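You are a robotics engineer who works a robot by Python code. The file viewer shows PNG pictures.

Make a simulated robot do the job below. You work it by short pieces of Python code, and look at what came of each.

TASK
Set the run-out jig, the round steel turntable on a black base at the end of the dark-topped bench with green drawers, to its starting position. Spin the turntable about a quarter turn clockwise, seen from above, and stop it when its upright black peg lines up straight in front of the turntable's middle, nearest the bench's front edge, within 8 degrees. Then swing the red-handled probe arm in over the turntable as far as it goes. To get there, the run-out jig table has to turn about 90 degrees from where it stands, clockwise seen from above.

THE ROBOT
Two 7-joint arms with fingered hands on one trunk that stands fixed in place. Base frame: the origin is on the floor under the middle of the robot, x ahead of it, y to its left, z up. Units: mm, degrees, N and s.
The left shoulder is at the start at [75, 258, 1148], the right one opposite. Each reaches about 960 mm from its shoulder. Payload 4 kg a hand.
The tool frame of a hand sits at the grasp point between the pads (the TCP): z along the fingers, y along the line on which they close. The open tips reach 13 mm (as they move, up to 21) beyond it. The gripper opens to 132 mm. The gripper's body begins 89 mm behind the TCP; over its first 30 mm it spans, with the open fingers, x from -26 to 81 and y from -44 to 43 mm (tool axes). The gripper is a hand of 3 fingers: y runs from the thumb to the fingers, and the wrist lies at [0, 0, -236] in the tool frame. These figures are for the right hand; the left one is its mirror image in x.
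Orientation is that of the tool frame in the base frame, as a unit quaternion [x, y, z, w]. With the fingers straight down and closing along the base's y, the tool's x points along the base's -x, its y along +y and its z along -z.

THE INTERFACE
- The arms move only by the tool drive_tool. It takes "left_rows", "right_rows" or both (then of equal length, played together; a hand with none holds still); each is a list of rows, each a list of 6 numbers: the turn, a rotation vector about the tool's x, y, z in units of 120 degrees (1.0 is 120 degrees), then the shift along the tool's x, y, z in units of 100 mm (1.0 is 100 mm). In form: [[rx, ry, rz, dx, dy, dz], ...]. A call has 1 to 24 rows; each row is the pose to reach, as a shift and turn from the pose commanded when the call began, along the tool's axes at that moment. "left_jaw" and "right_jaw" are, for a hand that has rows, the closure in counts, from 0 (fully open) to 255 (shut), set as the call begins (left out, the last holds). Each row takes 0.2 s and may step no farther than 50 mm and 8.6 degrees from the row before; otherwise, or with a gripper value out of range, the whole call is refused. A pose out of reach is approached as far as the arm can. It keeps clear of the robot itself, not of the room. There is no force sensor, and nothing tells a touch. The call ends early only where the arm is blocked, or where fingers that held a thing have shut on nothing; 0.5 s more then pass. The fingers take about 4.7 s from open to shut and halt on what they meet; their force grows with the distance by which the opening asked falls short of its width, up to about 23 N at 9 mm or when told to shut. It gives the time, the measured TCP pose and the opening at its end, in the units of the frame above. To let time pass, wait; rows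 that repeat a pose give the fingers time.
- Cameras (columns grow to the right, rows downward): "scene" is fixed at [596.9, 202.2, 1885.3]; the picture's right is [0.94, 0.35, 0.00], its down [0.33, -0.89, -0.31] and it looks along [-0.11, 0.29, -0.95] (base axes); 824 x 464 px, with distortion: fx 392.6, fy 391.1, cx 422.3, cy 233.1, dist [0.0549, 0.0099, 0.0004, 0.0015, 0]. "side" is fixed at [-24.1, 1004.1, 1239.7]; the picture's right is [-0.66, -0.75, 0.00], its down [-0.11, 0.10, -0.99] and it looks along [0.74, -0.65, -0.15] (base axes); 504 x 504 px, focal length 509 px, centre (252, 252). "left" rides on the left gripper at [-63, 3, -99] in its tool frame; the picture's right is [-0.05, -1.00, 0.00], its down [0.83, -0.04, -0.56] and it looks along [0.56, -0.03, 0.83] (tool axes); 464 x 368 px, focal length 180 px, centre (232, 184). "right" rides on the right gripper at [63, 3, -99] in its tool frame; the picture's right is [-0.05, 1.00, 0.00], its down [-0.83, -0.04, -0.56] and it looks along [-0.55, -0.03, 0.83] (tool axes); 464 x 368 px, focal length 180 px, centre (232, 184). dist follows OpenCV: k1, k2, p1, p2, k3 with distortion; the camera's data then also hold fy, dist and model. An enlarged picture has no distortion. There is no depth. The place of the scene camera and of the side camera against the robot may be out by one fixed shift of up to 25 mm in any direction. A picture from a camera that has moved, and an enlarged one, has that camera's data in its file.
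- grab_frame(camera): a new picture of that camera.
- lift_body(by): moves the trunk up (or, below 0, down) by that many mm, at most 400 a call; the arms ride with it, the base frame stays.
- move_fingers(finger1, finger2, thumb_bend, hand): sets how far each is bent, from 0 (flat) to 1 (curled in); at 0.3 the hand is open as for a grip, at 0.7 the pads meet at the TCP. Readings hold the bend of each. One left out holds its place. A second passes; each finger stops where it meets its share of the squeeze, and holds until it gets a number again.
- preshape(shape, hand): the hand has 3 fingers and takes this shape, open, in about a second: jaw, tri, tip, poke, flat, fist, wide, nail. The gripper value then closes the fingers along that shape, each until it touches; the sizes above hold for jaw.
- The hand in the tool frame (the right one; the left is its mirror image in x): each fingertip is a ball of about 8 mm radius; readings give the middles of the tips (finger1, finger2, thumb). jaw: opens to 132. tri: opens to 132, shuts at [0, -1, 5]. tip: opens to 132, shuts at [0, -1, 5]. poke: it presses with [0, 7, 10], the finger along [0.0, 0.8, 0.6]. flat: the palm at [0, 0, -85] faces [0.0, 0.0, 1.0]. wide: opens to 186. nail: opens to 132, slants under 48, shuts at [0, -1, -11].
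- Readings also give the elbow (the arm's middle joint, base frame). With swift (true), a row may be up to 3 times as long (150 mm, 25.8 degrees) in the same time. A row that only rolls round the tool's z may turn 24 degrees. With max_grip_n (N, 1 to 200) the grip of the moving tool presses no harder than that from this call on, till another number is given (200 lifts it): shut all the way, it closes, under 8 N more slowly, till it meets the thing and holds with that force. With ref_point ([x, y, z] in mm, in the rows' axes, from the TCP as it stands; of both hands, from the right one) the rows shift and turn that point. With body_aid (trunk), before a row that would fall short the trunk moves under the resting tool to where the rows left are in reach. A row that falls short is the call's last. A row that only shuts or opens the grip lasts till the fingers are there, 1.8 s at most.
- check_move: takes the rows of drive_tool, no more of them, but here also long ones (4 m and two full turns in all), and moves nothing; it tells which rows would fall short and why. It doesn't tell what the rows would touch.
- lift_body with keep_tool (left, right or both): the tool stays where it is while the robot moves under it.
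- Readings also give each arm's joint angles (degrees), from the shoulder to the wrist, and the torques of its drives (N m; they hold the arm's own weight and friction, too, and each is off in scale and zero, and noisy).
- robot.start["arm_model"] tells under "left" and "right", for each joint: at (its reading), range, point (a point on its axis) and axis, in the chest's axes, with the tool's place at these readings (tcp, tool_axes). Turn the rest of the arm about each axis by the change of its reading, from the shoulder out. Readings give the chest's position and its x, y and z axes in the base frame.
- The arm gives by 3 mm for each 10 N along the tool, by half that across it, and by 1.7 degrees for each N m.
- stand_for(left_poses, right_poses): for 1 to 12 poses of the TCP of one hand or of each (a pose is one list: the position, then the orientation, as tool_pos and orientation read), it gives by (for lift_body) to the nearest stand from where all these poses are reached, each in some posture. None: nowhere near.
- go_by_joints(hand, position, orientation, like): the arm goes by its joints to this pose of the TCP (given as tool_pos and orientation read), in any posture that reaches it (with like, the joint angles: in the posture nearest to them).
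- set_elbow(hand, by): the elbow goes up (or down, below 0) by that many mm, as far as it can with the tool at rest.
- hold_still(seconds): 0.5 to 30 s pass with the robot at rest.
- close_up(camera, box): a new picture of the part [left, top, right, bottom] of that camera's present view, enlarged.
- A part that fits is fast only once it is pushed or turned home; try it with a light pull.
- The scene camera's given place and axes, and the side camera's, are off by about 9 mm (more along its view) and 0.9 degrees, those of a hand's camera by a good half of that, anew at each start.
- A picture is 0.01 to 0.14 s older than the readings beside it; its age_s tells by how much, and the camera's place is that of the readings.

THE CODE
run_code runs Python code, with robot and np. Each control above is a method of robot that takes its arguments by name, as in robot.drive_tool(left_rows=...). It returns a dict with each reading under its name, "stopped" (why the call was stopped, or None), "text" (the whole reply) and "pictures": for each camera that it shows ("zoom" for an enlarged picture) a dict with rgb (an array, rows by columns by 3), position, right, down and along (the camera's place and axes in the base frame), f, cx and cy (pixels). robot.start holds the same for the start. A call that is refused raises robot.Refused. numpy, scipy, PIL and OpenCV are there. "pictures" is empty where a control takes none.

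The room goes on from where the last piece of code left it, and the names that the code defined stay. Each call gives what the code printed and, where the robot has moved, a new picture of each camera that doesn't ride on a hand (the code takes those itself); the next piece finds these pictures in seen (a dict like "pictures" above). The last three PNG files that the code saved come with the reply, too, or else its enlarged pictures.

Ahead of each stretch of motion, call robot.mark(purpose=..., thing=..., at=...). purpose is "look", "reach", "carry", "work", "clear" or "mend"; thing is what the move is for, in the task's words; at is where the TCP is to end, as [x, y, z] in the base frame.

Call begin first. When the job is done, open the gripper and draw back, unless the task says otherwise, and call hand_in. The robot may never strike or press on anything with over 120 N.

Request:
begin()

```text
The code runs in /workdir/runs/start0.
time: 0.0
left_tool_pos: [267.6, 409.8, 1257.8]
left_orientation: [0.001, 1.0, 0.0, 0.0]
left_opening: 131.8
left_shape: jaw
left_bend: [0.3, 0.3, 0.3]
left_fingertips: [[-12.7, 73.8, 5.1], [11.7, 73.8, 4.8], [-0.7, -74.8, 3.7]]
left_joint angles: [54.7, 127.5, -5.9, 110.6, -45.6, 115.3, -75.9]
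left_joint torques: [0.28, 13.19, 5.51, -6.89, 1.04, 0.05, -0.1]
left_elbow: [-43.3, 528.3, 1318.5]
right_tool_pos: [485.3, 72.4, 1202.8]
right_orientation: [0.0, 1.0, -0.001, -0.002]
right_opening: 132.0
right_shape: jaw
right_bend: [0.3, 0.3, 0.3]
right_fingertips: [[12.7, 73.8, 5.4], [-12.0, 74.2, 4.3], [0.4, -76.1, 4.9]]
right_joint angles: [121.9, 4.3, -72.2, 66.6, -77.3, 115.1, 158.4]
right_joint torques: [16.49, 1.92, 10.93, -0.64, 0.87, 0.15, -0.18]
right_elbow: [388.0, -253.6, 1274.3]
trunk travel left (down, up): [-185.0, 276.0]
chest position: [39.4, 1.8, 1153.8]
chest axes: [[0.9803, -0.0004, -0.1974], [0.0, 1.0, -0.0019], [0.1974, 0.0019, 0.9803]]
at 0 s; pictures: scene, side
```

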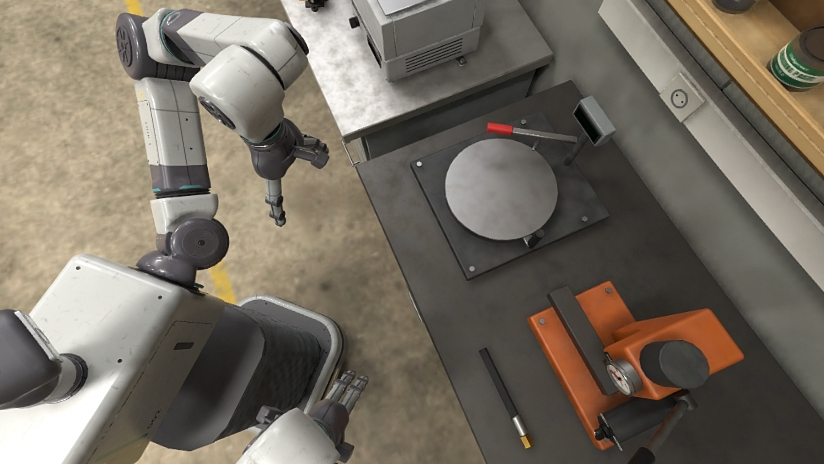

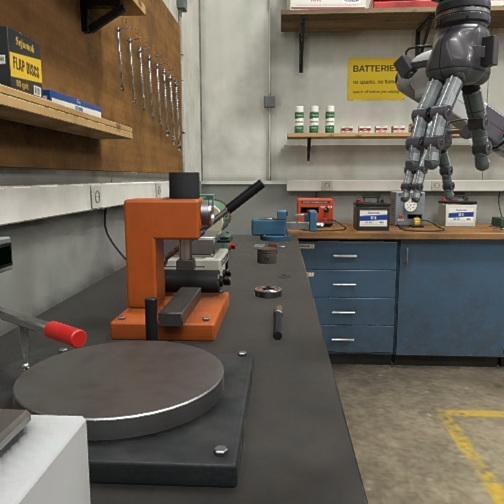

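```python
import json
from PIL import Image
print({k:v for k,v in robot.start.items() if k not in('pictures','text')})
for k,p in robot.start['pictures'].items():
    print(k,{a:b for a,b in p.items() if a!='rgb'})
z1=robot.close_up(camera='scene',box=[390,70,650,300])
z2=robot.close_up(camera='side',box=[0,220,280,500])
for z in (z1,z2):
    print(z['text'])
    p=z['pictures']['zoom'];print(p['rgb'].shape,{a:b for a,b in p.items() if a!='rgb'})
```

```text
{'stopped': None, 'time': 0.0, 'left_tool_pos': [267.6, 409.8, 1257.8], 'left_orientation': [0.001, 1.0, 0.0, 0.0], 'left_opening': 131.8, 'left_shape': 'jaw', 'left_bend': [0.3, 0.3, 0.3], 'left_fingertips': [[-12.7, 73.8, 5.1], [11.7, 73.8, 4.8], [-0.7, -74.8, 3.7]], 'left_joint angles': [54.7, 127.5, -5.9, 110.6, -45.6, 115.3, -75.9], 'left_joint torques': [0.28, 13.19, 5.51, -6.89, 1.04, 0.05, -0.1], 'left_elbow': [-43.3, 528.3, 1318.5], 'right_tool_pos': [485.3, 72.4, 1202.8], 'right_orientation': [0.0, 1.0, -0.001, -0.002], 'right_opening': 132.0, 'right_shape': 'jaw', 'right_bend': [0.3, 0.3, 0.3], 'right_fingertips': [[12.7, 73.8, 5.4], [-12.0, 74.2, 4.3], [0.4, -76.1, 4.9]], 'right_joint angles': [121.9, 4.3, -72.2, 66.6, -77.3, 115.1, 158.4], 'right_joint torques': [16.49, 1.92, 10.93, -0.64, 0.87, 0.15, -0.18], 'right_elbow': [388.0, -253.6, 1274.3], 'trunk travel left (down, up)': [-185.0, 276.0], 'chest position': [39.4, 1.8, 1153.8], 'chest axes': [[0.9803, -0.0004, -0.1974], [0.0, 1.0, -0.0019], [0.1974, 0.0019, 0.9803]], 'arm_model': {'left': {'at': [54.71, 127.48, -5.91, 110.64, -45.59, 115.35, -75.91], 'range': [[-66.0, 170.0], [-23.0, 147.0], [-147.0, 147.0], [2.0, 144.0], [-164.0, 164.0], [-115.0, 115.0], [-172.0, 172.0]], 'point': [[36.1, 182.4, 0.7], [36.0, 255.9, 0.9], [-14.7, 336.7, 36.7], [-113.0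, 527.1, 144.4], [-28.5, 524.7, 234.0], [151.9, 405.4, 381.0], [162.9, 405.6, 327.1]], 'axis': [[0.0004, -1.0, -0.0019], [0.5751, -0.0013, 0.8181], [0.4982, -0.7927, -0.3515], [0.5863, 0.6066, -0.537], [-0.7734, 0.2219, -0.5938], [0.2382, 0.9698, 0.0522], [-0.1998, -0.0037, 0.9798]], 'slides': [False, False, False, False, False, False, False], 'tcp': [199.1, 406.2, 149.4], 'tool_axes': [[-0.9798, 0.0004, -0.1998], [-0.0003, 1.0, 0.0037], [0.1998, 0.0037, -0.9798]]}, 'right': {'at': [121.93, 4.32, -72.17, 66.61, -77.32, 115.13, 158.41], 'range': [[-66.0, 170.0], [-23.0, 147.0], [-147.0, 147.0], [2.0, 144.0], [-164.0, 164.0], [-115.0, 115.0], [-172.0, 172.0]], 'point': [[36.2, -186.9, 0.0], [36.2, -260.4, -0.1], [122.3, -268.2, 53.9], [319.9, -256.3, 189.3], [374.3, -170.2, 258.7], [376.0, 66.6, 369.5], [387.0, 66.8, 315.6]], 'axis': [[0.0004, -1.0, -0.0019], [0.5316, 0.0018, -0.847], [0.8446, -0.076, 0.5299], [-0.5255, -0.3071, 0.7935], [0.2412, 0.8405, 0.4851], [-0.9113, 0.368, -0.1845], [0.1995, 0.0029, -0.9799]], 'slides': [False, False, False, False, False, False, False], 'tcp': [423.2, 67.3, 137.9], 'tool_axes': [[-0.9799, 0.0001, -0.1995], [-0.0005, 1.0, 0.0029], [0.1995, 0.0029, -0.9799]]}}}
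scene {'position': array([ 596.9,  202.2, 1885.3]), 'right': array([0.9375, 0.3479, 0.    ]), 'down': array([ 0.3303, -0.8903, -0.3135]), 'along': array([-0.109 ,  0.2939, -0.9496]), 'f': 392.6, 'cx': 422.3, 'cy': 233.1, 'fy': 391.1, 'dist': array([0.0549, 0.0099, 0.0004, 0.0015, 0.    ]), 'model': 'radial', 'age_s': 0.124}
right {'position': array([ 422.4,   75.3, 1302.1]), 'right': array([ 5.100e-02,  9.987e-01, -3.000e-04]), 'down': array([ 0.831 , -0.0423,  0.5547]), 'along': array([ 0.5539, -0.0285, -0.8321]), 'f': 180.3, 'cx': 232.0, 'cy': 184.0, 'age_s': 0.04}
left {'position': array([ 330.7,  414.9, 1356. ]), 'right': array([ 4.910e-02, -9.988e-01,  5.000e-04]), 'down': array([-0.8305, -0.0404,  0.5556]), 'along': array([-0.5549, -0.0278, -0.8315]), 'f': 180.3, 'cx': 232.0, 'cy': 184.0, 'age_s': 0.027}
side {'position': array([ -24.1, 1004.1, 1239.7]), 'right': array([-0.6603, -0.751 ,  0.    ]), 'down': array([-0.1099,  0.0966, -0.9892]), 'along': array([ 0.7429, -0.6532, -0.1463]), 'f': 508.7, 'cx': 252.0, 'cy': 252.0, 'age_s': 0.118}
2.01 times; it has an f, cx and cy of its own
(460, 824, 3) {'position': array([ 596.9,  202.2, 1885.3]), 'right': array([0.9375, 0.3479, 0.    ]), 'down': array([ 0.3303, -0.8903, -0.3135]), 'along': array([-0.109 ,  0.2939, -0.9496]), 'f': 787.7, 'cx': 220.8, 'cy': 325.3, 'age_s': 0.124}
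1.80 times; it has an f, cx and cy of its own
(504, 504, 3) {'position': array([ -24.1, 1004.1, 1239.7]), 'right': array([-0.6603, -0.751 ,  0.    ]), 'down': array([-0.1099,  0.0966, -0.9892]), 'along': array([ 0.7429, -0.6532, -0.1463]), 'f': 915.7, 'cx': 453.6, 'cy': 57.6, 'age_s': 0.118}
at 0 s; pictures: 002_zoom.png, 003_zoom.png
```

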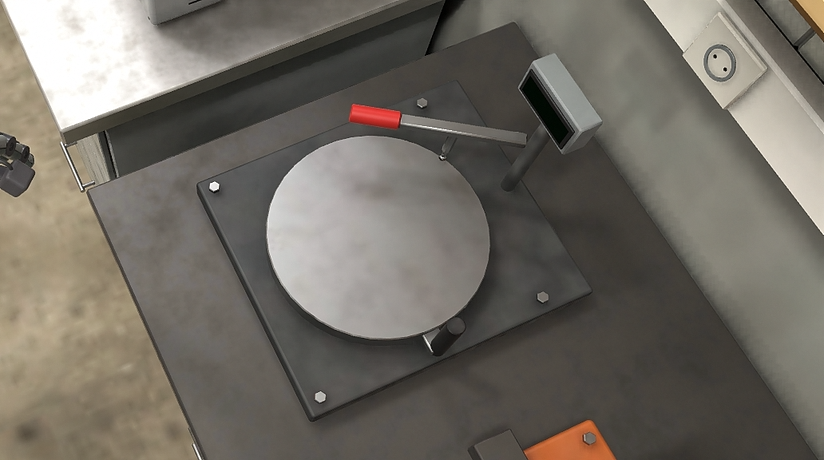

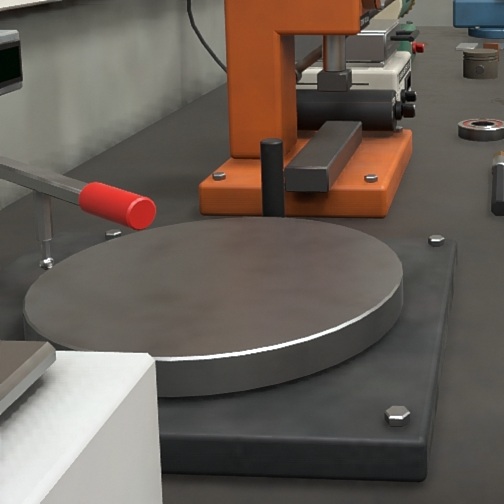

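```python
def zoom(cam,box,name):
    z=robot.close_up(camera=cam,box=box)['pictures']['zoom']
    Image.fromarray(z['rgb']).save(name+'.png')
    print(name,z['rgb'].shape,z['f'],z['cx'],z['cy'])
    return z
za=zoom('scene',[490,210,570,260],'za')
zb=zoom('scene',[475,85,625,185],'zb')
zc=zoom('side',[0,290,100,390],'zc')
```

```text
za (460, 824, 3) 3607.2 -570.4 212.2
zb (460, 824, 3) 1807.9 -166.6 678.5
zc (504, 504, 3) 2564.0 1270.1 -191.5
at 0 s; pictures: za.png, zb.png, zc.png
```

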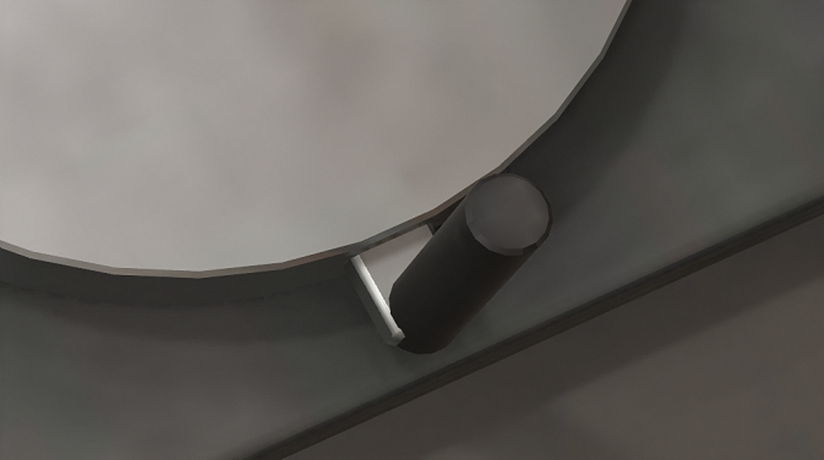

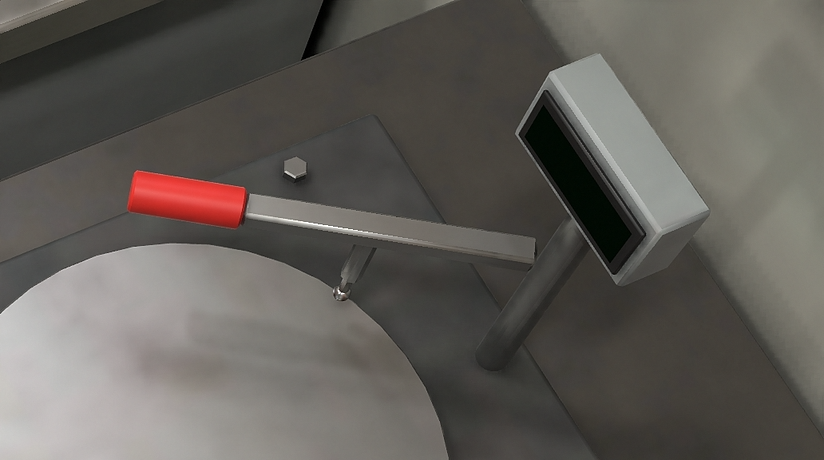

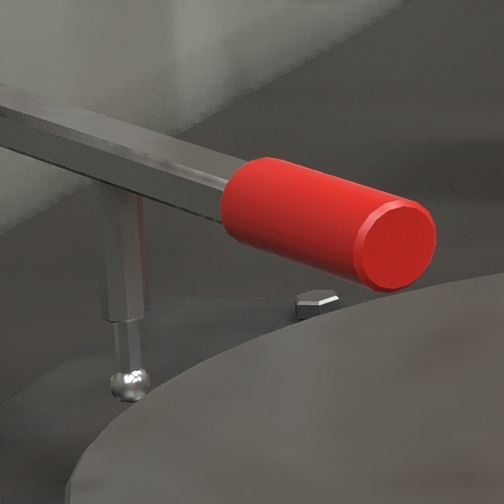

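```python
Z1=z1['pictures']['zoom'];Z2=z2['pictures']['zoom']
def ray(p,u,v):
    d=np.array(p['along'])+np.array(p['right'])*(u-p['cx'])/p['f']+np.array(p['down'])*(v-p['cy'])/p.get('fy',p['f'])
    return np.array(p['position'],float),d/np.linalg.norm(d)
def tri(*rays):
    A=np.zeros((3,3));b=np.zeros(3)
    for o,d in rays:
        M=np.eye(3)-np.outer(d,d);A+=M;b+=M@o
    x=np.linalg.solve(A,b)
    return x,[np.linalg.norm((np.eye(3)-np.outer(d,d))@(x-o)) for o,d in rays]
def onz(p,u,v,z):
    o,d=ray(p,u,v);return o+d*(z-o[2])/d[2]
def proj(p,X):
    d=np.array(X)-p['position'];a=d@p['along']
    return np.array([p['cx']+p['f']*(d@p['right'])/a,p['cy']+p.get('fy',p['f'])*(d@p['down'])/a])
np.set_printoptions(precision=1,suppress=True)
pts={'boltFL':((Z1,214,186.5),(Z2,397,411)),'boltFR':((Z1,320,397),(Z2,436,238)),'boltBR':((Z1,543,297),(zc,317,298)),
'pegtop':((za,508,214),(Z2,272,141)),'redend':((zb,132,191),(zc,396,245)),'ball':((zb,341,293),(zc,130,385)),'redstart':((zb,244,207),(zc,258,201))}
for k,(a,b) in pts.items():
    print(k,*tri(ray(*a),ray(*b)))
```

```text
boltFL [408.3 675.9 934. ] [np.float64(3.2687758386550745), np.float64(3.268775838654997)]
boltFR [633.9 450.5 934.7] [np.float64(1.5458199120619245), np.float64(1.5458199120616813)]
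boltBR [863.7 677.8 932.1] [np.float64(0.007969363435753545), np.float64(0.007969363435549626)]
pegtop [ 751.2  560.3 1028. ] [np.float64(0.7892597692583445), np.float64(0.7892597692583982)]
redend [ 554.6  773.  1048.6] [np.float64(1.1252163158656665), np.float64(1.125216315865831)]
ball [682.5 796.6 982.4] [np.float64(0.28891054023964796), np.float64(0.2889105402396702)]
redstart [ 613.5  784.3 1048.2] [np.float64(1.3643905633125106), np.float64(1.364390563312209)]
at 0 s; pictures: none, as the robot has not moved
```

```python
import cv2
from scipy.optimize import least_squares
zd=zoom('scene',[435,125,570,255],'zd')
ze=zoom('side',[0,280,240,504],'ze')
zf=zoom('side',[120,285,190,355],'zf')
```

```text
zd (460, 824, 3) 1387.9 131.1 382.0
ze (504, 504, 3) 1068.3 529.2 -25.2
zf (504, 504, 3) 3662.9 950.4 -237.6
at 0 s; pictures: zd.png, ze.png, zf.png
```

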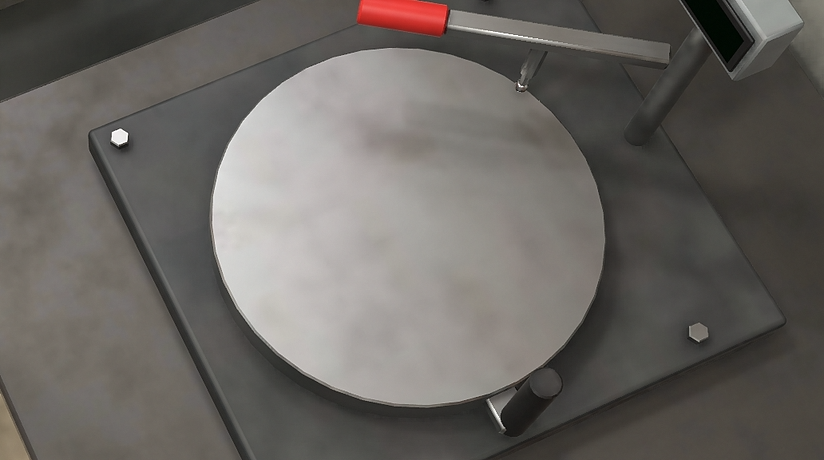

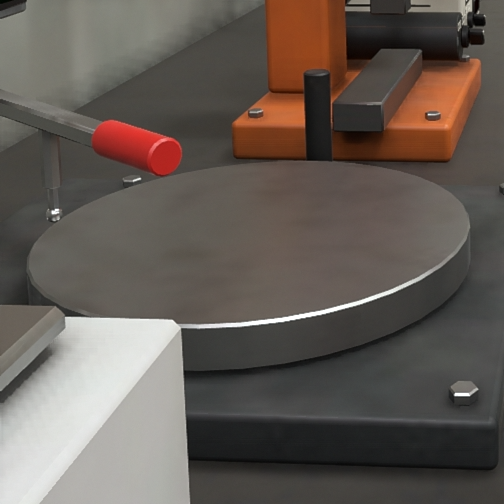

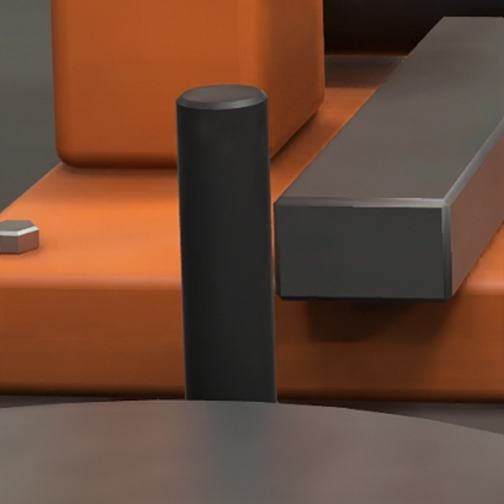

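```python
rimS=[(211,218),(226,150),(270,87),(330,56),(400,47),(470,62),(560,119),(597,184),(605,240),(591,310),(563,348),(481,399),(426,407),(365,398),(297,368),(245,318),(219,270)]
rimE=[(28,266),(60,217),(150,178),(260,162),(340,162),(420,180),(469,222),(440,270),(360,302),(270,321),(200,326)]
def res(q):
    r=[np.linalg.norm(onz(zd,u,v,q[2])[:2]-q[:2])-q[3] for u,v in rimS]
    r+=[0.5*(np.linalg.norm(onz(ze,u,v,q[2])[:2]-q[:2])-q[3]) for u,v in rimE]
    return r
s=least_squares(res,[630,670,970,140]);print(s.x,np.array(s.fun))
C=s.x[:3].copy();R=s.x[3]
peg=tri(ray(za,508,214),ray(zf,222,96))[0];print('peg',peg,np.linalg.norm(peg[:2]-C[:2]),np.degrees(np.arctan2(*(peg-C)[1::-1])))
print('peg dia',90/zf['f']*((peg-zf['position'])@zf['along']),86/za['f']*((peg-za['position'])@za['along']))
for z in (950,955,960,965):print('pegbase',z,onz(za,428,315,z))
# bench edge
sc=robot.start['pictures']['scene']
for z in (900,):
    e=[onz(Z1,u,v,z) for u,v in [(87,190),(196,455),(514,22)]];print(e, np.degrees(np.arctan2(*(e[1]-e[0])[1::-1])),np.degrees(np.arctan2(*(e[2]-e[0])[1::-1])))
print('base',[onz(Z1,u,v,928) for u,v in [(197,182),(314,417),(592,292),(457,80)]])
print('post base',onz(zb,491,357,928))
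for z in (1048,1054):print('arm root',onz(zb,535,252,z),onz(zb,248,206,z))
for z in (1100,1150,1170,1200): print('disp',z,[onz(zb,u,v,z) for u,v in [(551,75),(598,53),(709,211),(660,233)]])
```

```text
[636.4 678.3 956.6 144.8] [-0.8 -1.5  1.6  0.5 -0.7 -2.4  0.5 -0.1 -0.8  1.1  0.1  0.3 -0.2 -1.7
 -1.1 -0.9 -0.  -0.7  0.3  2.5  0.6  0.9 -0.4  2.2  3.9  1.5  1.   0.6]
peg [ 751.3  560.5 1027.9] 164.6130288664298 -45.71059820458597
peg dia 22.03521637211967 21.52029364776371
pegbase 950 [752.9 558.2 950. ]
pegbase 955 [752.1 556.3 955. ]
pegbase 960 [751.3 554.4 960. ]
pegbase 965 [750.4 552.5 965. ]
[array([239.4, 628.7, 900. ]), array([514.1, 336.4, 900. ]), array([ 731., 1113.,  900.])] -46.78095999154484 44.5753268132217
base [array([385.2, 679.9, 928. ]), array([636.1, 426.9, 928. ]), array([922.9, 708.8, 928. ]), array([674.7, 961.2, 928. ])]
post base [782.5 822.1 928. ]
arm root [ 766.1  813.2 1048. ] [ 615.9  787.3 1048. ]
arm root [ 764.8  808.8 1054. ] [ 615.7  783.2 1054. ]
disp 1100 [array([ 739. ,  879.9, 1100. ]), array([ 758.6,  901.5, 1100. ]), array([ 831.7,  828.4, 1100. ]), array([ 811.4,  807.5, 1100. ])]
disp 1150 [array([ 729.9,  836.8, 1150. ]), array([ 748.3,  857. , 1150. ]), array([ 816.7,  788.6, 1150. ]), array([ 797.7,  768.9, 1150. ])]
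disp 1170 [array([ 726.3,  819.5, 1170. ]), array([ 744.2,  839.2, 1170. ]), array([ 810.7,  772.6, 1170. ]), array([ 792.3,  753.5, 1170. ])]
disp 1200 [array([ 720.9,  793.6, 1200. ]), array([ 738. ,  812.5, 1200. ]), array([ 801.8,  748.7, 1200. ]), array([ 784.1,  730.4, 1200. ])]
at 0 s; pictures: none, as the robot has not moved
```

```python
from scipy.spatial.transform import Rotation as Ro, Slerp
st=robot.start
def tips(r,h='left'):
    Rm=Ro.from_quat(r[h+'_orientation']);return np.array(r[h+'_tool_pos'])+Rm.apply(r[h+'_fingertips'])
T=tips(st);print(T, tips(st,'right'))
def mark(z,P,name,col=(0,255,0)):
    im=z['rgb'].copy()
    for X in P:
        u=proj(z,X);cv2.drawMarker(im,(int(round(u[0])),int(round(u[1]))),col,cv2.MARKER_CROSS,10,1);print(name,u)
    Image.fromarray(im).save(name+'.png')
zg=zoom('scene',[250,120,350,235],'zg');mark(zg,T,'zg')
zh=zoom('side',[385,130,475,220],'zh');mark(zh,T,'zh')
zi=zoom('scene',[300,360,400,460],'zi');mark(zi,tips(st,'right'),'zi')
```

```text
[[ 280.4  483.6 1252.7]
 [ 256.   483.6 1253. ]
 [ 268.2  335.  1254.1]] [[ 472.6  146.2 1197.3]
 [ 497.3  146.6 1198.3]
 [ 484.9   -3.7 1198.1]]
zg (460, 824, 3) 1572.5 898.1 452.1
zg [462.7 108.8]
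zg [414.2  92.1]
zg [287.1 384.6]
zh (504, 504, 3) 2848.9 -744.8 683.2
zh [213.4 195.5]
zh [329.2 191.7]
zh [607.5 198.2]
zi (460, 824, 3) 1854.0 750.0 -595.2
zi [362.2  44.7]
zi [426.9  69.7]
zi [208.  514.7]
at 0 s; pictures: zg.png, zh.png, zi.png
```

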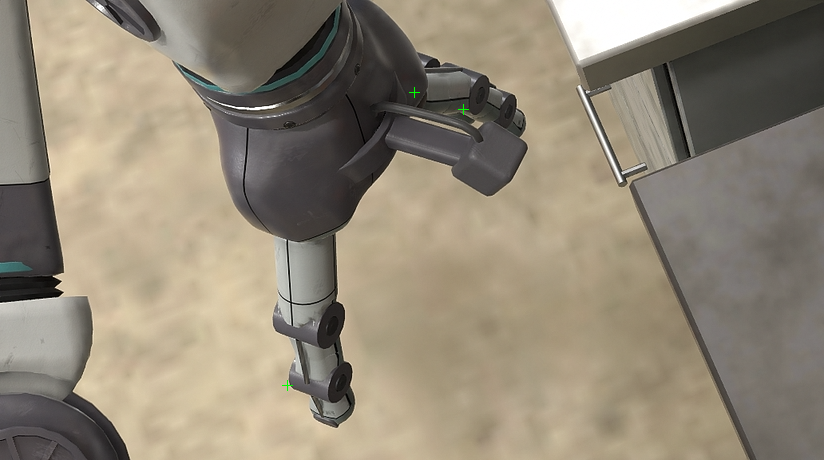

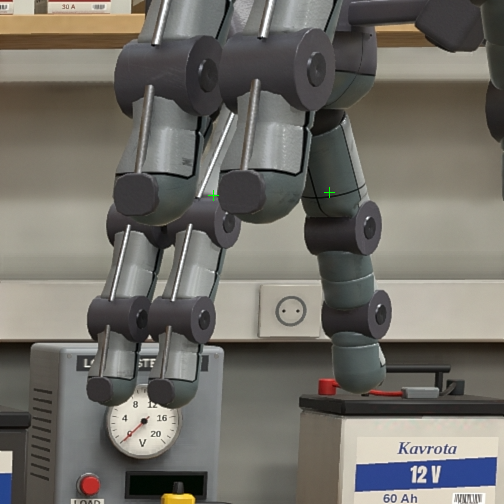

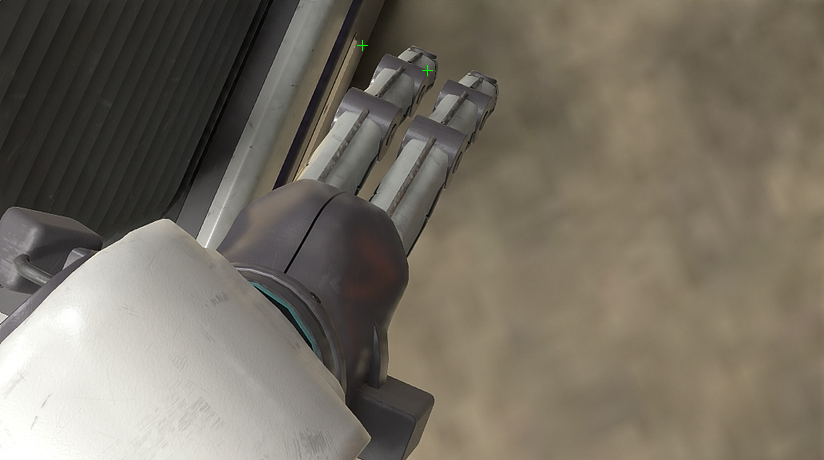

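```python
TR=tips(st,'right')
known=[(zh,'side',T[0],(158,188)),(zh,'side',T[1],(267,186)),(zh,'side',TR[1],(113,385)),(zh,'side',TR[0],(174,386)),(zh,'side',TR[2],(358,370)),
(zg,'scene',T[0],(508,122)),(zg,'scene',T[2],(334,408)),(zi,'scene',TR[0],(416,69)),(zi,'scene',TR[1],(477,93))]
for z,c,X,u in known: print(c,proj(z,X),u)
def adj(z,c,q):
    i=3 if c=='scene' else 9
    Rr=Ro.from_rotvec(np.radians(q[i+3:i+6]))
    p=dict(z);p['position']=z['position']+q[:3]+q[i:i+3]
    for k in('right','down','along'):p[k]=Rr.apply(z[k])
    return p
pts['pegtop']=((za,508,214),(zf,222,96))
def resc(q):
    r=[]
    for z,c,X,u in known:
        p=adj(z,c,q);o,d=ray(p,*u);r+=list(np.cross(d,X-o)/1.5)
    for k,(a,b) in pts.items():
        o1,d1=ray(adj(a[0],'scene',q),*a[1:]);o2,d2=ray(adj(b[0],'side',q),*b[1:])
        n=np.cross(d1,d2);r.append((o1-o2)@n/np.linalg.norm(n)/1.5)
    r+=list(q[:3]/14)+list(q[3:6]/5)+list(q[6:9]/.5)+list(q[9:12]/5)+list(q[12:15]/.5)
    return r
s=least_squares(resc,np.zeros(15));Q=s.x;print(Q,s.cost)
P={}
for k,(a,b) in pts.items():
    P[k],e=tri(ray(adj(a[0],'scene',Q),*a[1:]),ray(adj(b[0],'side',Q),*b[1:]));print(k,P[k],e[0])
zdA=adj(zd,'scene',Q);zeA=adj(ze,'side',Q)
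def res(q):
    r=[np.linalg.norm(onz(zdA,u,v,q[2])[:2]-q[:2])-q[3] for u,v in rimS]
    r+=[0.5*(np.linalg.norm(onz(zeA,u,v,q[2])[:2]-q[:2])-q[3]) for u,v in rimE]
    return r
s=least_squares(res,[630,670,970,140]);print(s.x,np.array(s.fun))
C=s.x[:3].copy();peg=P['pegtop'];print(np.linalg.norm(peg[:2]-C[:2]),np.degrees(np.arctan2(*(peg-C)[1::-1])))
print(np.degrees(np.arctan2(*(P['boltFR']-P['boltFL'])[1::-1])),np.degrees(np.arctan2(*(P['boltFR']-P['boltBR'])[1::-1])))
```

```text
side [213.4 195.5] (158, 188)
side [329.2 191.7] (267, 186)
side [150.7 386.9] (113, 385)
side [218.5 392.3] (174, 386)
side [405.1 376.9] (358, 370)
scene [462.7 108.8] (508, 122)
scene [287.1 384.6] (334, 408)
scene [362.2  44.7] (416, 69)
scene [426.9  69.7] (477, 93)
[-13.5   3.   -0.   -3.9  -0.6   1.4  -0.1   0.3   0.3   2.2   1.   -1.4
  -0.1   0.1  -0.3] 5.812340474236002
boltFL [386.3 679.  935.4] 0.005967957685685166
boltFR [612.1 453.5 934.6] 0.11476903209515672
boltBR [839.4 680.  932.6] 0.02963981797102087
pegtop [ 728.8  563.7 1027.1] 0.03127434342764628
redend [ 531.1  776.3 1048.6] 0.21676165332119884
ball [658.3 798.8 983.1] 0.3392779615056738
redstart [ 589.8  787.3 1048.2] 0.506344587746064
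[612.6 680.  957.5 144.4] [-0.2 -0.9  2.2  1.  -0.5 -2.4  0.2 -0.3 -0.9  1.3  0.3  0.8  0.3 -1.1
 -0.6 -0.3  0.5 -0.1  0.6  2.2 -0.2 -0.3 -2.   0.2  1.8 -0.3 -0.3 -0.1]
164.38788032057897 -45.025086804924605
-44.96686394811468 -135.0959748603549
at 0 s; pictures: none, as the robot has not moved
```

```python
R0=Ro.from_quat([0,1,0,0])
def ori(psi,tilt=0,az=30):
    # psi: azimuth of the camera side; tilt: fingers lean outward toward azimuth az
    a=np.radians(az)
    return Ro.from_rotvec(np.radians(tilt)*np.array([np.sin(a),-np.cos(a),0]))*Ro.from_euler('z',psi,degrees=True)*R0
def pose(p,Rm): return [float(v) for v in p]+[float(v) for v in Rm.as_quat()]
def pegat(a,z=1005,r=164.4): return np.array([C[0]+r*np.cos(np.radians(a)),C[1]+r*np.sin(np.radians(a)),z])
print(ori(0,20,0).apply([0,0,1]))
for tilt in (0,10,20,30,45):
  for psi in (45,135,-45):
    r=robot.stand_for(left_poses=[pose(pegat(-45),ori(psi,tilt,30))])
    print(tilt,psi,r['text'])
print(r.keys())
```

```text
[ 0.3  0.  -0.9]
0 45 by: None
0 135 by: None
0 -45 by: None
10 45 by: -100.0
10 135 by: -100.0
10 -45 by: -100.0
20 45 by: -100.0
20 135 by: -100.0
20 -45 by: -100.0
30 45 by: -100.0
30 135 by: -100.0
30 -45 by: -100.0
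45 45 by: 0.0
45 135 by: 0.0
45 -45 by: 0.0
dict_keys(['stopped', 'text', 'by', 'pictures'])
at 0 s; pictures: scene, side
```

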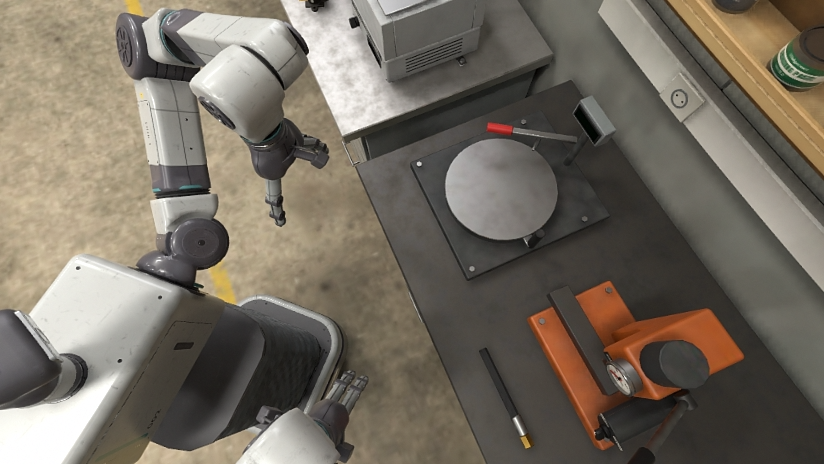

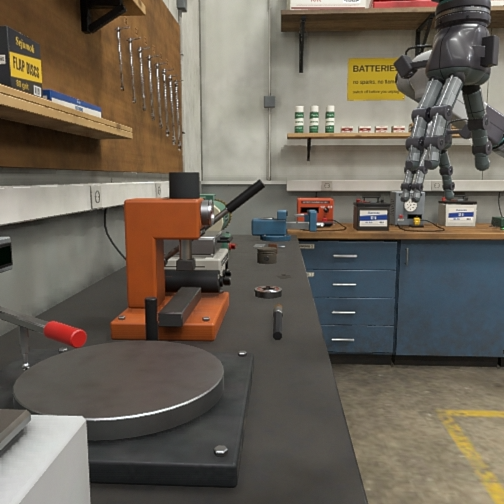

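```python
def O(al,tilt=45): return ori(al,tilt,al)
cmd={'p':np.array(st['left_tool_pos'],float),'R':Ro.from_quat(st['left_orientation'])}
def rows_of(poses):
    out=[]
    for p,Rm in poses:
        rv=(cmd['R'].inv()*Rm).as_rotvec(degrees=True)/120
        d=cmd['R'].inv().apply(np.array(p)-cmd['p'])/100
        out.append([float(x) for x in np.r_[rv,d]])
    return out
zbA=adj(zb,'scene',Q);Z1A=adj(Z1,'scene',Q)
post=onz(zbA,491,357,929);print('post',post, onz(zbA,550,256,1048))
PV=np.array([758.,822.])
d=P['redend'][:2]-P['ball'][:2];print(np.degrees(np.arctan2(d[1],d[0])))
def hand_at(a,r=200,z=1048): return np.array([PV[0]+r*np.cos(np.radians(a)),PV[1]+r*np.sin(np.radians(a)),z])
for a0 in (55,65,75):
    ps=[(pegat(-45)-80*O(a0).apply([0,0,1]),O(a0)),(pegat(-45),O(a0))]
    ps+=[(pegat(-45-t),O(a0-t)) for t in range(15,91,15)]
    ps+=[(pegat(-135,1090),O(a0-90)),(hand_at(191,240,1100),O(11)),(hand_at(191),O(11)),(hand_at(210),O(30)),(hand_at(225),O(45)),(hand_at(240),O(60))]
    print(a0,robot.check_move(left_rows=rows_of(ps))['text'])
scA=adj(sc,'scene',Q)
def und(u,v):
    K=np.array([[392.6,0,422.3],[0,391.1,233.1],[0,0,1]])
    return cv2.undistortPoints(np.array([[[u,v]]],float),K,sc['dist'],P=K)[0,0]
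for n,(u,v),z in [('press base',(528,318),935),('press base',(610,282),935),('rail',(548,292),980),('rail',(567,286),980),('press top',(708,308),1180),('press top',(605,350),1180),('bench2',(343,138),920),('machine',(385,80),930),('machine top',(380,28),1100),('machine',(478,50),930)]:
    print(n,onz(scA,*und(u,v),z))
```

```text
post [757.5 823.5 929. ] [ 749.8  815.8 1048. ]
-169.97711033648116
55 every row is in reach
left fingertips at the last pose, as now bent (base frame): [[598.0, 697.0, 1055.0], [590.0, 682.0, 1038.0], [723.0, 615.0, 1047.0]]
65 every row is in reach
left fingertips at the last pose, as now bent (base frame): [[598.0, 697.0, 1055.0], [590.0, 682.0, 1038.0], [723.0, 615.0, 1047.0]]
75 every row is in reach
left fingertips at the last pose, as now bent (base frame): [[598.0, 697.0, 1055.0], [590.0, 682.0, 1038.0], [723.0, 615.0, 1047.0]]
press base [772.9 386.8 935. ]
press base [931.9 539.8 935. ]
rail [790.4 451.2 980. ]
rail [827.1 480.2 980. ]
press top [1002.3  467.2 1180. ]
press top [ 857.2  334.9 1180. ]
bench2 [154.4 688.3 920. ]
machine [194.9 903.4 930. ]
machine top [ 192.9  918.6 1100. ]
machine [ 415.4 1098.7  930. ]
at 0 s; pictures: scene, side
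```

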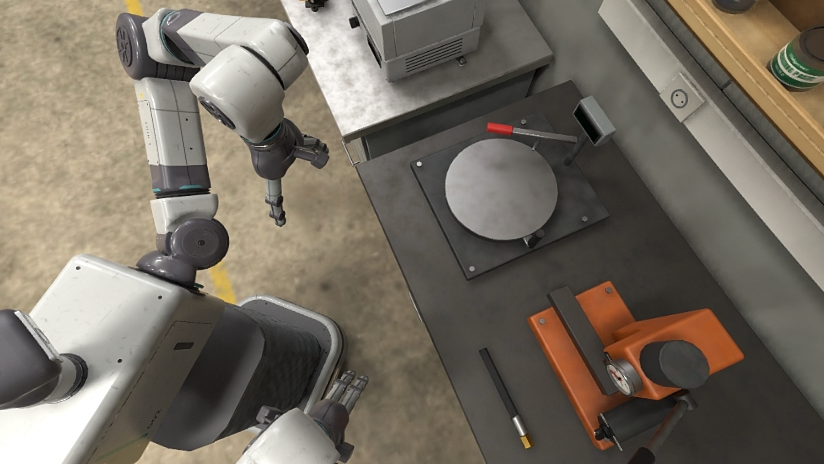

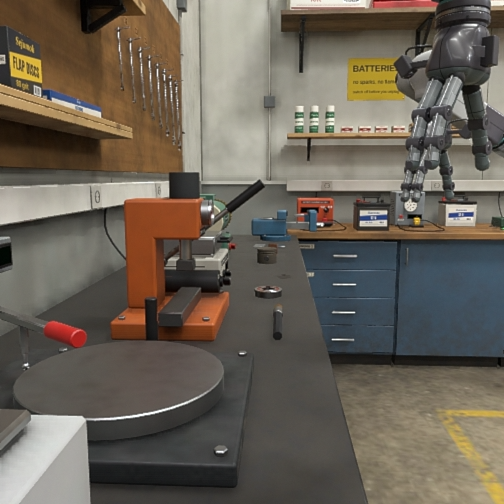

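```python
log=[]
def drive(poses,**kw):
    rows=rows_of(poses)
    r=robot.drive_tool(left_rows=rows,**kw)
    cmd['p'],cmd['R']=np.array(poses[-1][0],float),poses[-1][1]
    log.append(r)
    print('stopped',r['stopped'],'t',r['time'],'pos',r['left_tool_pos'],'err',np.array(r['left_tool_pos'])-cmd['p'],'rot err',(Ro.from_quat(r['left_orientation'])*cmd['R'].inv()).as_rotvec(degrees=True))
    for k in('left_opening','left_bend','left_fingertips','left_joint angles','left_joint torques','left_elbow','chest position'):print(' ',k,r[k])
    return r
def ease(n,a=0.25):
    t=np.arange(1,n+1)/n;v=1/(1-a)
    return np.where(t<a,v*t*t/(2*a),np.where(t>1-a,1-v*(1-t)**2/(2*a),v*(t-a/2)))
def line(p,Rm,n):
    sl=Slerp([0,1],Ro.concatenate([cmd['R'],Rm]))
    return [(cmd['p']+(np.array(p)-cmd['p'])*s,sl(min(1,s))) for s in ease(n)]
A0=65
zt=O(A0).apply([0,0,1])
pre=pegat(-45,1000)-90*zt
robot.mark(purpose='reach',thing='upright black peg of the turntable',at=[float(v) for v in pegat(-45,1000)-8*zt])
r=drive(line(pre,O(A0),16),left_jaw=110)
L1=robot.grab_frame(camera='left')['pictures']['left']
u=proj(L1,peg);print(u)
l1=zoom('left',[0,0,464,368],'l1');mark(l1,[peg,C,P['boltBR'],P['ball'],P['redend'],P['boltFL']]+list(tips(r)),'l1')
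l2=zoom('left',[int(u[0]-70),int(u[1]-40),int(u[0]+70),int(u[1]+72)],'l2');mark(l2,[peg,pegat(-45,1000),pegat(-45,955)],'l2')
```

```text
stopped None t 4.3 pos [701.5, 506.5, 1065.0] err [-0.5  0.5  1.4] rot err [-0.1 -0.2 -0. ]
  left_opening 76.1
  left_bend [0.47, 0.47, 0.48]
  left_fingertips [[-11.9, 44.9, 5.8], [11.0, 45.5, 5.9], [0.5, -46.4, 5.1]]
  left_joint angles [-34.6, 137.1, 38.7, 76.0, -101.3, 78.5, -0.3]
  left_joint torques [12.91, 9.31, 7.12, -6.47, 0.12, 0.12, -0.11]
  left_elbow [278.6, 474.3, 1313.5]
  chest position [40.3, 1.9, 1156.1]
[232.8 122.7]
l1 (368, 464, 3) 180.3 232.0 184.0
l1 [232.8 122.7]
l1 [116.6 105. ]
l1 [265.6  69. ]
l1 [114.2   7.1]
l1 [-67.9 -21.8]
l1 [-44.2 171.6]
l1 [160.5 157.1]
l1 [165.1 186.8]
l1 [298.8 181. ]
l2 (368, 464, 3) 592.5 232.0 335.1
l2 [234.5 133.7]
l2 [231.  177.4]
l2 [226.7 228.5]
at 4 s; pictures: scene, side, l1.png, l2.png
```

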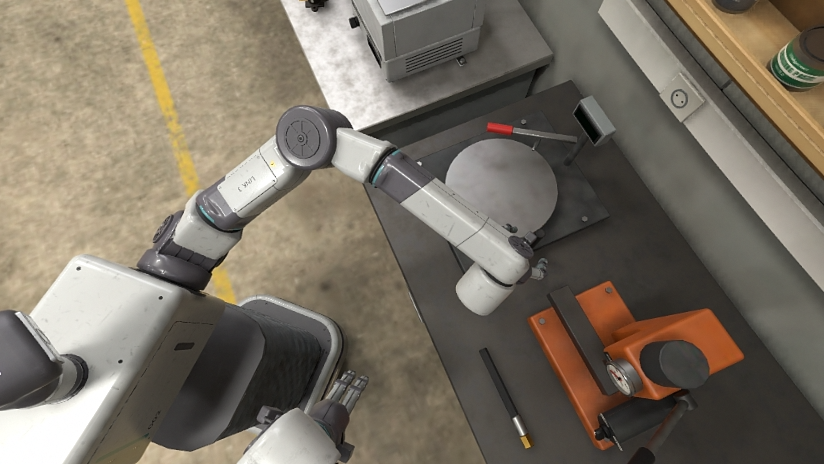

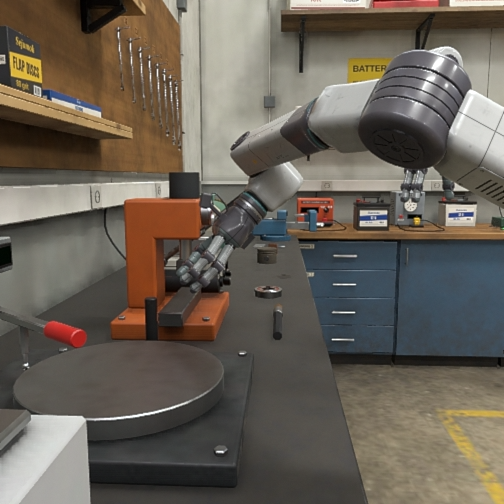

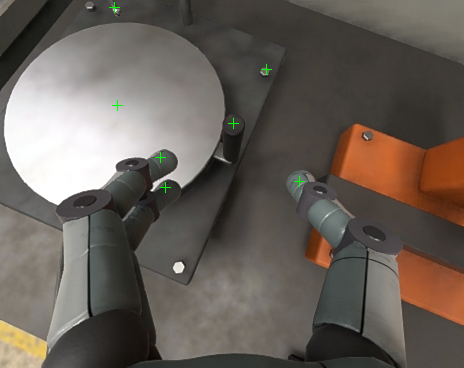

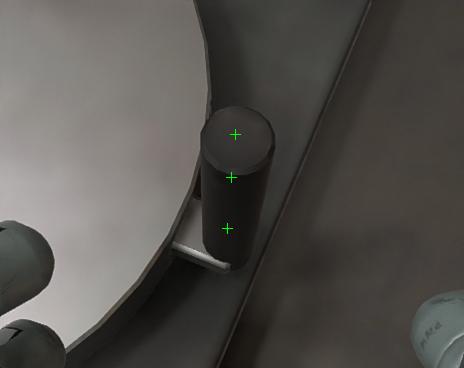

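```python
G0=pegat(-45,1000)-4*zt
robot.mark(purpose='reach',thing='upright black peg of the turntable',at=[float(v) for v in G0])
r=drive(line(G0,O(A0),6))
r=drive([(G0,O(A0))],left_jaw=255,max_grip_n=15)
l3=zoom('left',[140,100,330,250],'l3');mark(l3,[peg]+list(tips(r)),'l3')
s3=zoom('side',[110,260,210,360],'s3')
```

```text
stopped None t 5.9 pos [726.4, 561.7, 1005.6] err [-1.3  0.6  2.8] rot err [-0.1 -0.2  0.3]
  left_opening 76.1
  left_bend [0.47, 0.47, 0.48]
  left_fingertips [[-11.9, 44.9, 5.8], [11.0, 45.5, 5.9], [0.5, -46.4, 5.1]]
  left_joint angles [-42.5, 136.7, 36.8, 67.3, -101.9, 69.7, -3.1]
  left_joint torques [14.25, 8.66, 6.42, -6.28, -0.11, -0.03, -0.03]
  left_elbow [295.3, 478.8, 1283.4]
  chest position [40.5, 2.0, 1156.1]
stopped None t 8.7 pos [726.5, 562.0, 1005.3] err [-1.2  0.9  2.5] rot err [-0.1 -0.2  0.3]
  left_opening 16.1
  left_bend [0.66, 0.66, 0.65]
  left_fingertips [[-11.9, 15.2, 5.1], [11.9, 15.5, 5.0], [0.0, -17.5, 3.4]]
  left_joint angles [-42.4, 136.6, 36.8, 67.3, -101.9, 69.7, -3.1]
  left_joint torques [13.88, 10.7, 6.8, -6.28, 0.21, 0.25, -0.15]
  left_elbow [295.3, 478.8, 1283.4]
  chest position [40.8, 2.2, 1156.0]
l3 (368, 464, 3) 440.3 224.7 206.0
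l3 [233.5 169.3]
l3 [166.2 148.9]
l3 [167.1 223.8]
l3 [287.5 196.8]
s3 (504, 504, 3) 2564.0 715.7 -40.3
at 9 s; pictures: scene, side, l3.png, s3.png
```

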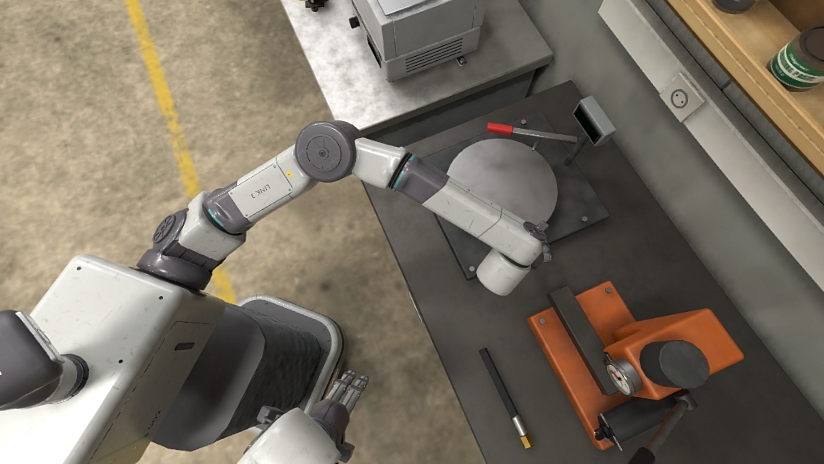

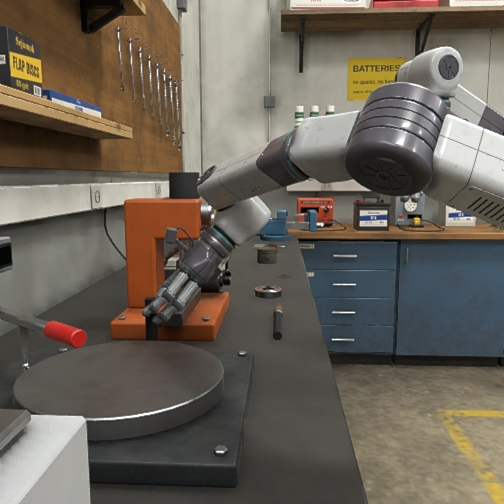

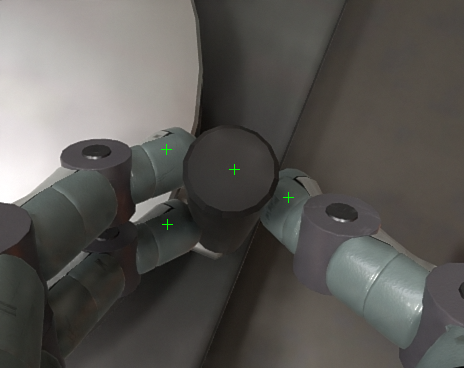

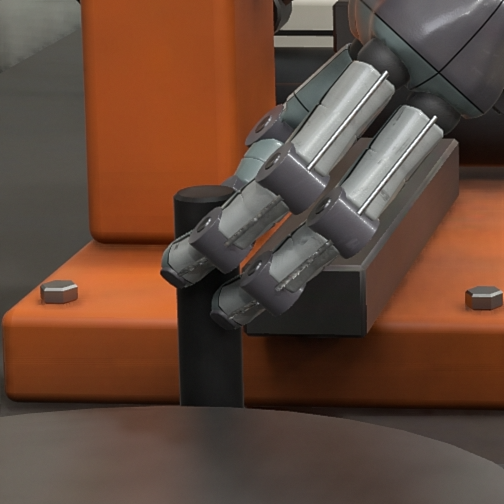

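```python
def arc(cen,ang,n,a=0.25):
    cen=np.array([cen[0],cen[1],0.]);out=[]
    for s in ease(n,a):
        Rz=Ro.from_euler('z',ang*s,degrees=True)
        out.append((cen+Rz.apply(cmd['p']-cen),Rz*cmd['R']))
    return out
ps=arc(C,-90,22)
chk=robot.check_move(left_rows=rows_of(ps))['text'];print(chk)
if chk.startswith('every row'):
    robot.mark(purpose='work',thing='turntable of the run-out jig, by its black peg',at=[float(v) for v in ps[-1][0]])
    r=drive(ps)
    l4=zoom('left',[0,0,464,368],'l4');mark(l4,[pegat(-135,1027),C,P['boltFR'],P['boltFL'],P['redend']],'l4')
    s4=zoom('side',[0,200,304,504],'s4');mark(adj(s4,'side',Q),[pegat(-135,1027)],'s4')
```

```text
every row is in reach
left fingertips at the last pose, as now bent (base frame): [[510.0, 574.0, 1010.0], [494.0, 581.0, 993.0], [488.0, 549.0, 1002.0]]
stopped None t 13.4 pos [493.7, 564.5, 1005.9] err [-0.1 -0.4  3.1] rot err [ 0.2  0.  -0. ]
  left_opening 16.0
  left_bend [0.66, 0.66, 0.65]
  left_fingertips [[-11.9, 15.2, 5.1], [11.9, 15.5, 5.0], [0.0, -16.5, 4.3]]
  left_joint angles [-12.5, 56.2, 54.2, 100.7, -89.7, 83.1, -128.5]
  left_joint torques [3.19, 23.81, 7.35, 4.42, 1.43, -0.77, -0.16]
  left_elbow [25.5, 554.8, 987.6]
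  chest position [40.0, 2.4, 1154.6]
l4 (368, 464, 3) 180.3 232.0 184.0
l4 [233.8 165.5]
l4 [ 71.  122.8]
l4 [277.   69.4]
l4 [156.6 357.6]
l4 [-401.3  288.7]
s4 (504, 504, 3) 843.4 417.8 86.2
s4 [391.8 212.2]
at 13 s; pictures: scene, side, l4.png, s4.png
```

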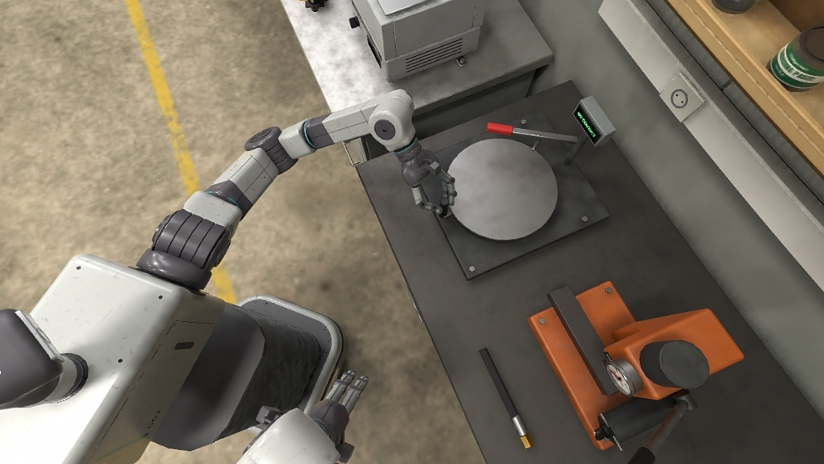

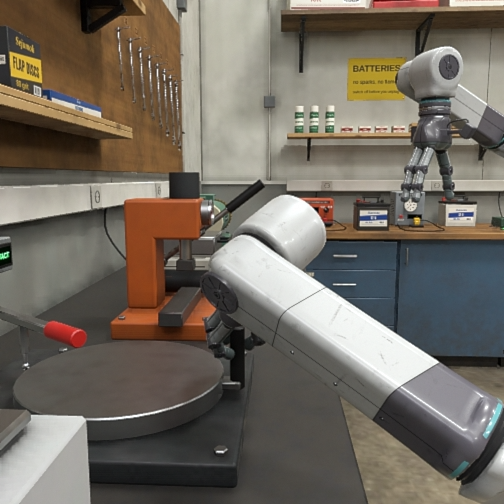

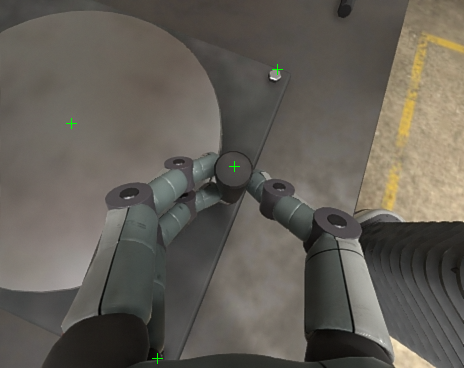

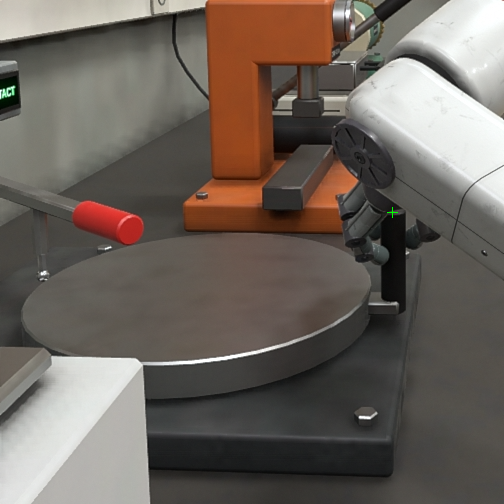

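```python
s5=zoom('scene',[560,85,630,155],'s5')
s6=zoom('scene',[400,140,570,285],'s6');mark(adj(s6,'scene',Q),[pegat(-135,1027),pegat(-127,1027),pegat(-143,1027),C,P['boltFR'],P['boltFL']],'s6')
AM=st['arm_model']['left']
def fk(q,r):
    Rc=np.array(r['chest axes']).T;pc=np.array(r['chest position'])
    Rm=np.eye(3);t=np.zeros(3);pts_=[]
    for i in range(7):
        p=np.array(AM['point'][i]);a=np.array(AM['axis'][i]);a=a/np.linalg.norm(a)
        pts_.append(pc+Rc@(Rm@p+t))
        Ri=Ro.from_rotvec(a*np.radians(q[i]-AM['at'][i])).as_matrix()
        t=t+Rm@(p-Ri@p);Rm=Rm@Ri
    return pc+Rc@(Rm@np.array(AM['tcp'])+t),Ro.from_matrix(Rc@Rm@np.array(AM['tool_axes']).T),np.array(pts_)
q=np.array(r['left_joint angles']);f=fk(q,r);print(f[0],(f[1]*cmd['R'].inv()).as_rotvec(degrees=True),f[2])
def ik(p,Rm,q0):
    def e(q):
        f=fk(q,r);return np.r_[f[0]-p,5*(f[1]*Rm.inv()).as_rotvec(degrees=True),0.05*(q-q0)]
    lo,hi=np.array(AM['range']).T
    return least_squares(e,np.clip(q0,lo+.1,hi-.1),bounds=(lo,hi)).x
for p,Rm in [(pegat(-135,1080),O(-25)),(hand_at(191,240,1100),O(11)),(hand_at(191),O(11)),(hand_at(210),O(30)),(hand_at(225),O(45)),(hand_at(240),O(60))]:
    q=ik(p,Rm,q);print(q,fk(q,r)[2][3])
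```

```text
s5 (460, 824, 3) 2601.5 -711.4 970.0
s6 (460, 824, 3) 1243.5 215.5 294.9
s6 [286. 192.]
s6 [301.2 217. ]
s6 [275.  165.7]
s6 [463.5 148.5]
s6 [372.3 408.1]
s6 [204.9  75.8]
[ 489.9  562.8 1009.1] [ 0.4 -0.2  0. ] [[  75.5  184.8 1147.7]
 [  75.6  258.3 1147.8]
 [  52.8  342.9 1095.8]
 [  25.   554.6  986.6]
 [ 122.1  617.4 1029. ]
 [ 337.8  632.2 1176.2]
 [ 373.2  616.1 1137.3]]
[  -9.5   64.5   56.1   97.4  -85.6   87.1 -123.6] [  48.7  576.  1026.6]
[  -9.    75.    57.5   73.4 -100.8   76.8 -110.3] [  69.9  593.2 1083.2]
[  -9.6   78.3   45.3   68.1  -94.1   65.3 -111.6] [  79.7  595.4 1096. ]
[ -11.4   80.7   44.    85.3 -114.8   67.1  -71.4] [  83.7  597.  1108.1]
[ -19.8   96.5   40.6   87.  -118.2   68.6  -40.2] [ 126.3  593.5 1185.4]
[ -32.7  115.    42.8   78.  -114.1   72.9  -18. ] [ 205.3  557.  1249.1]
at 13 s; pictures: s5.png, s6.png
```

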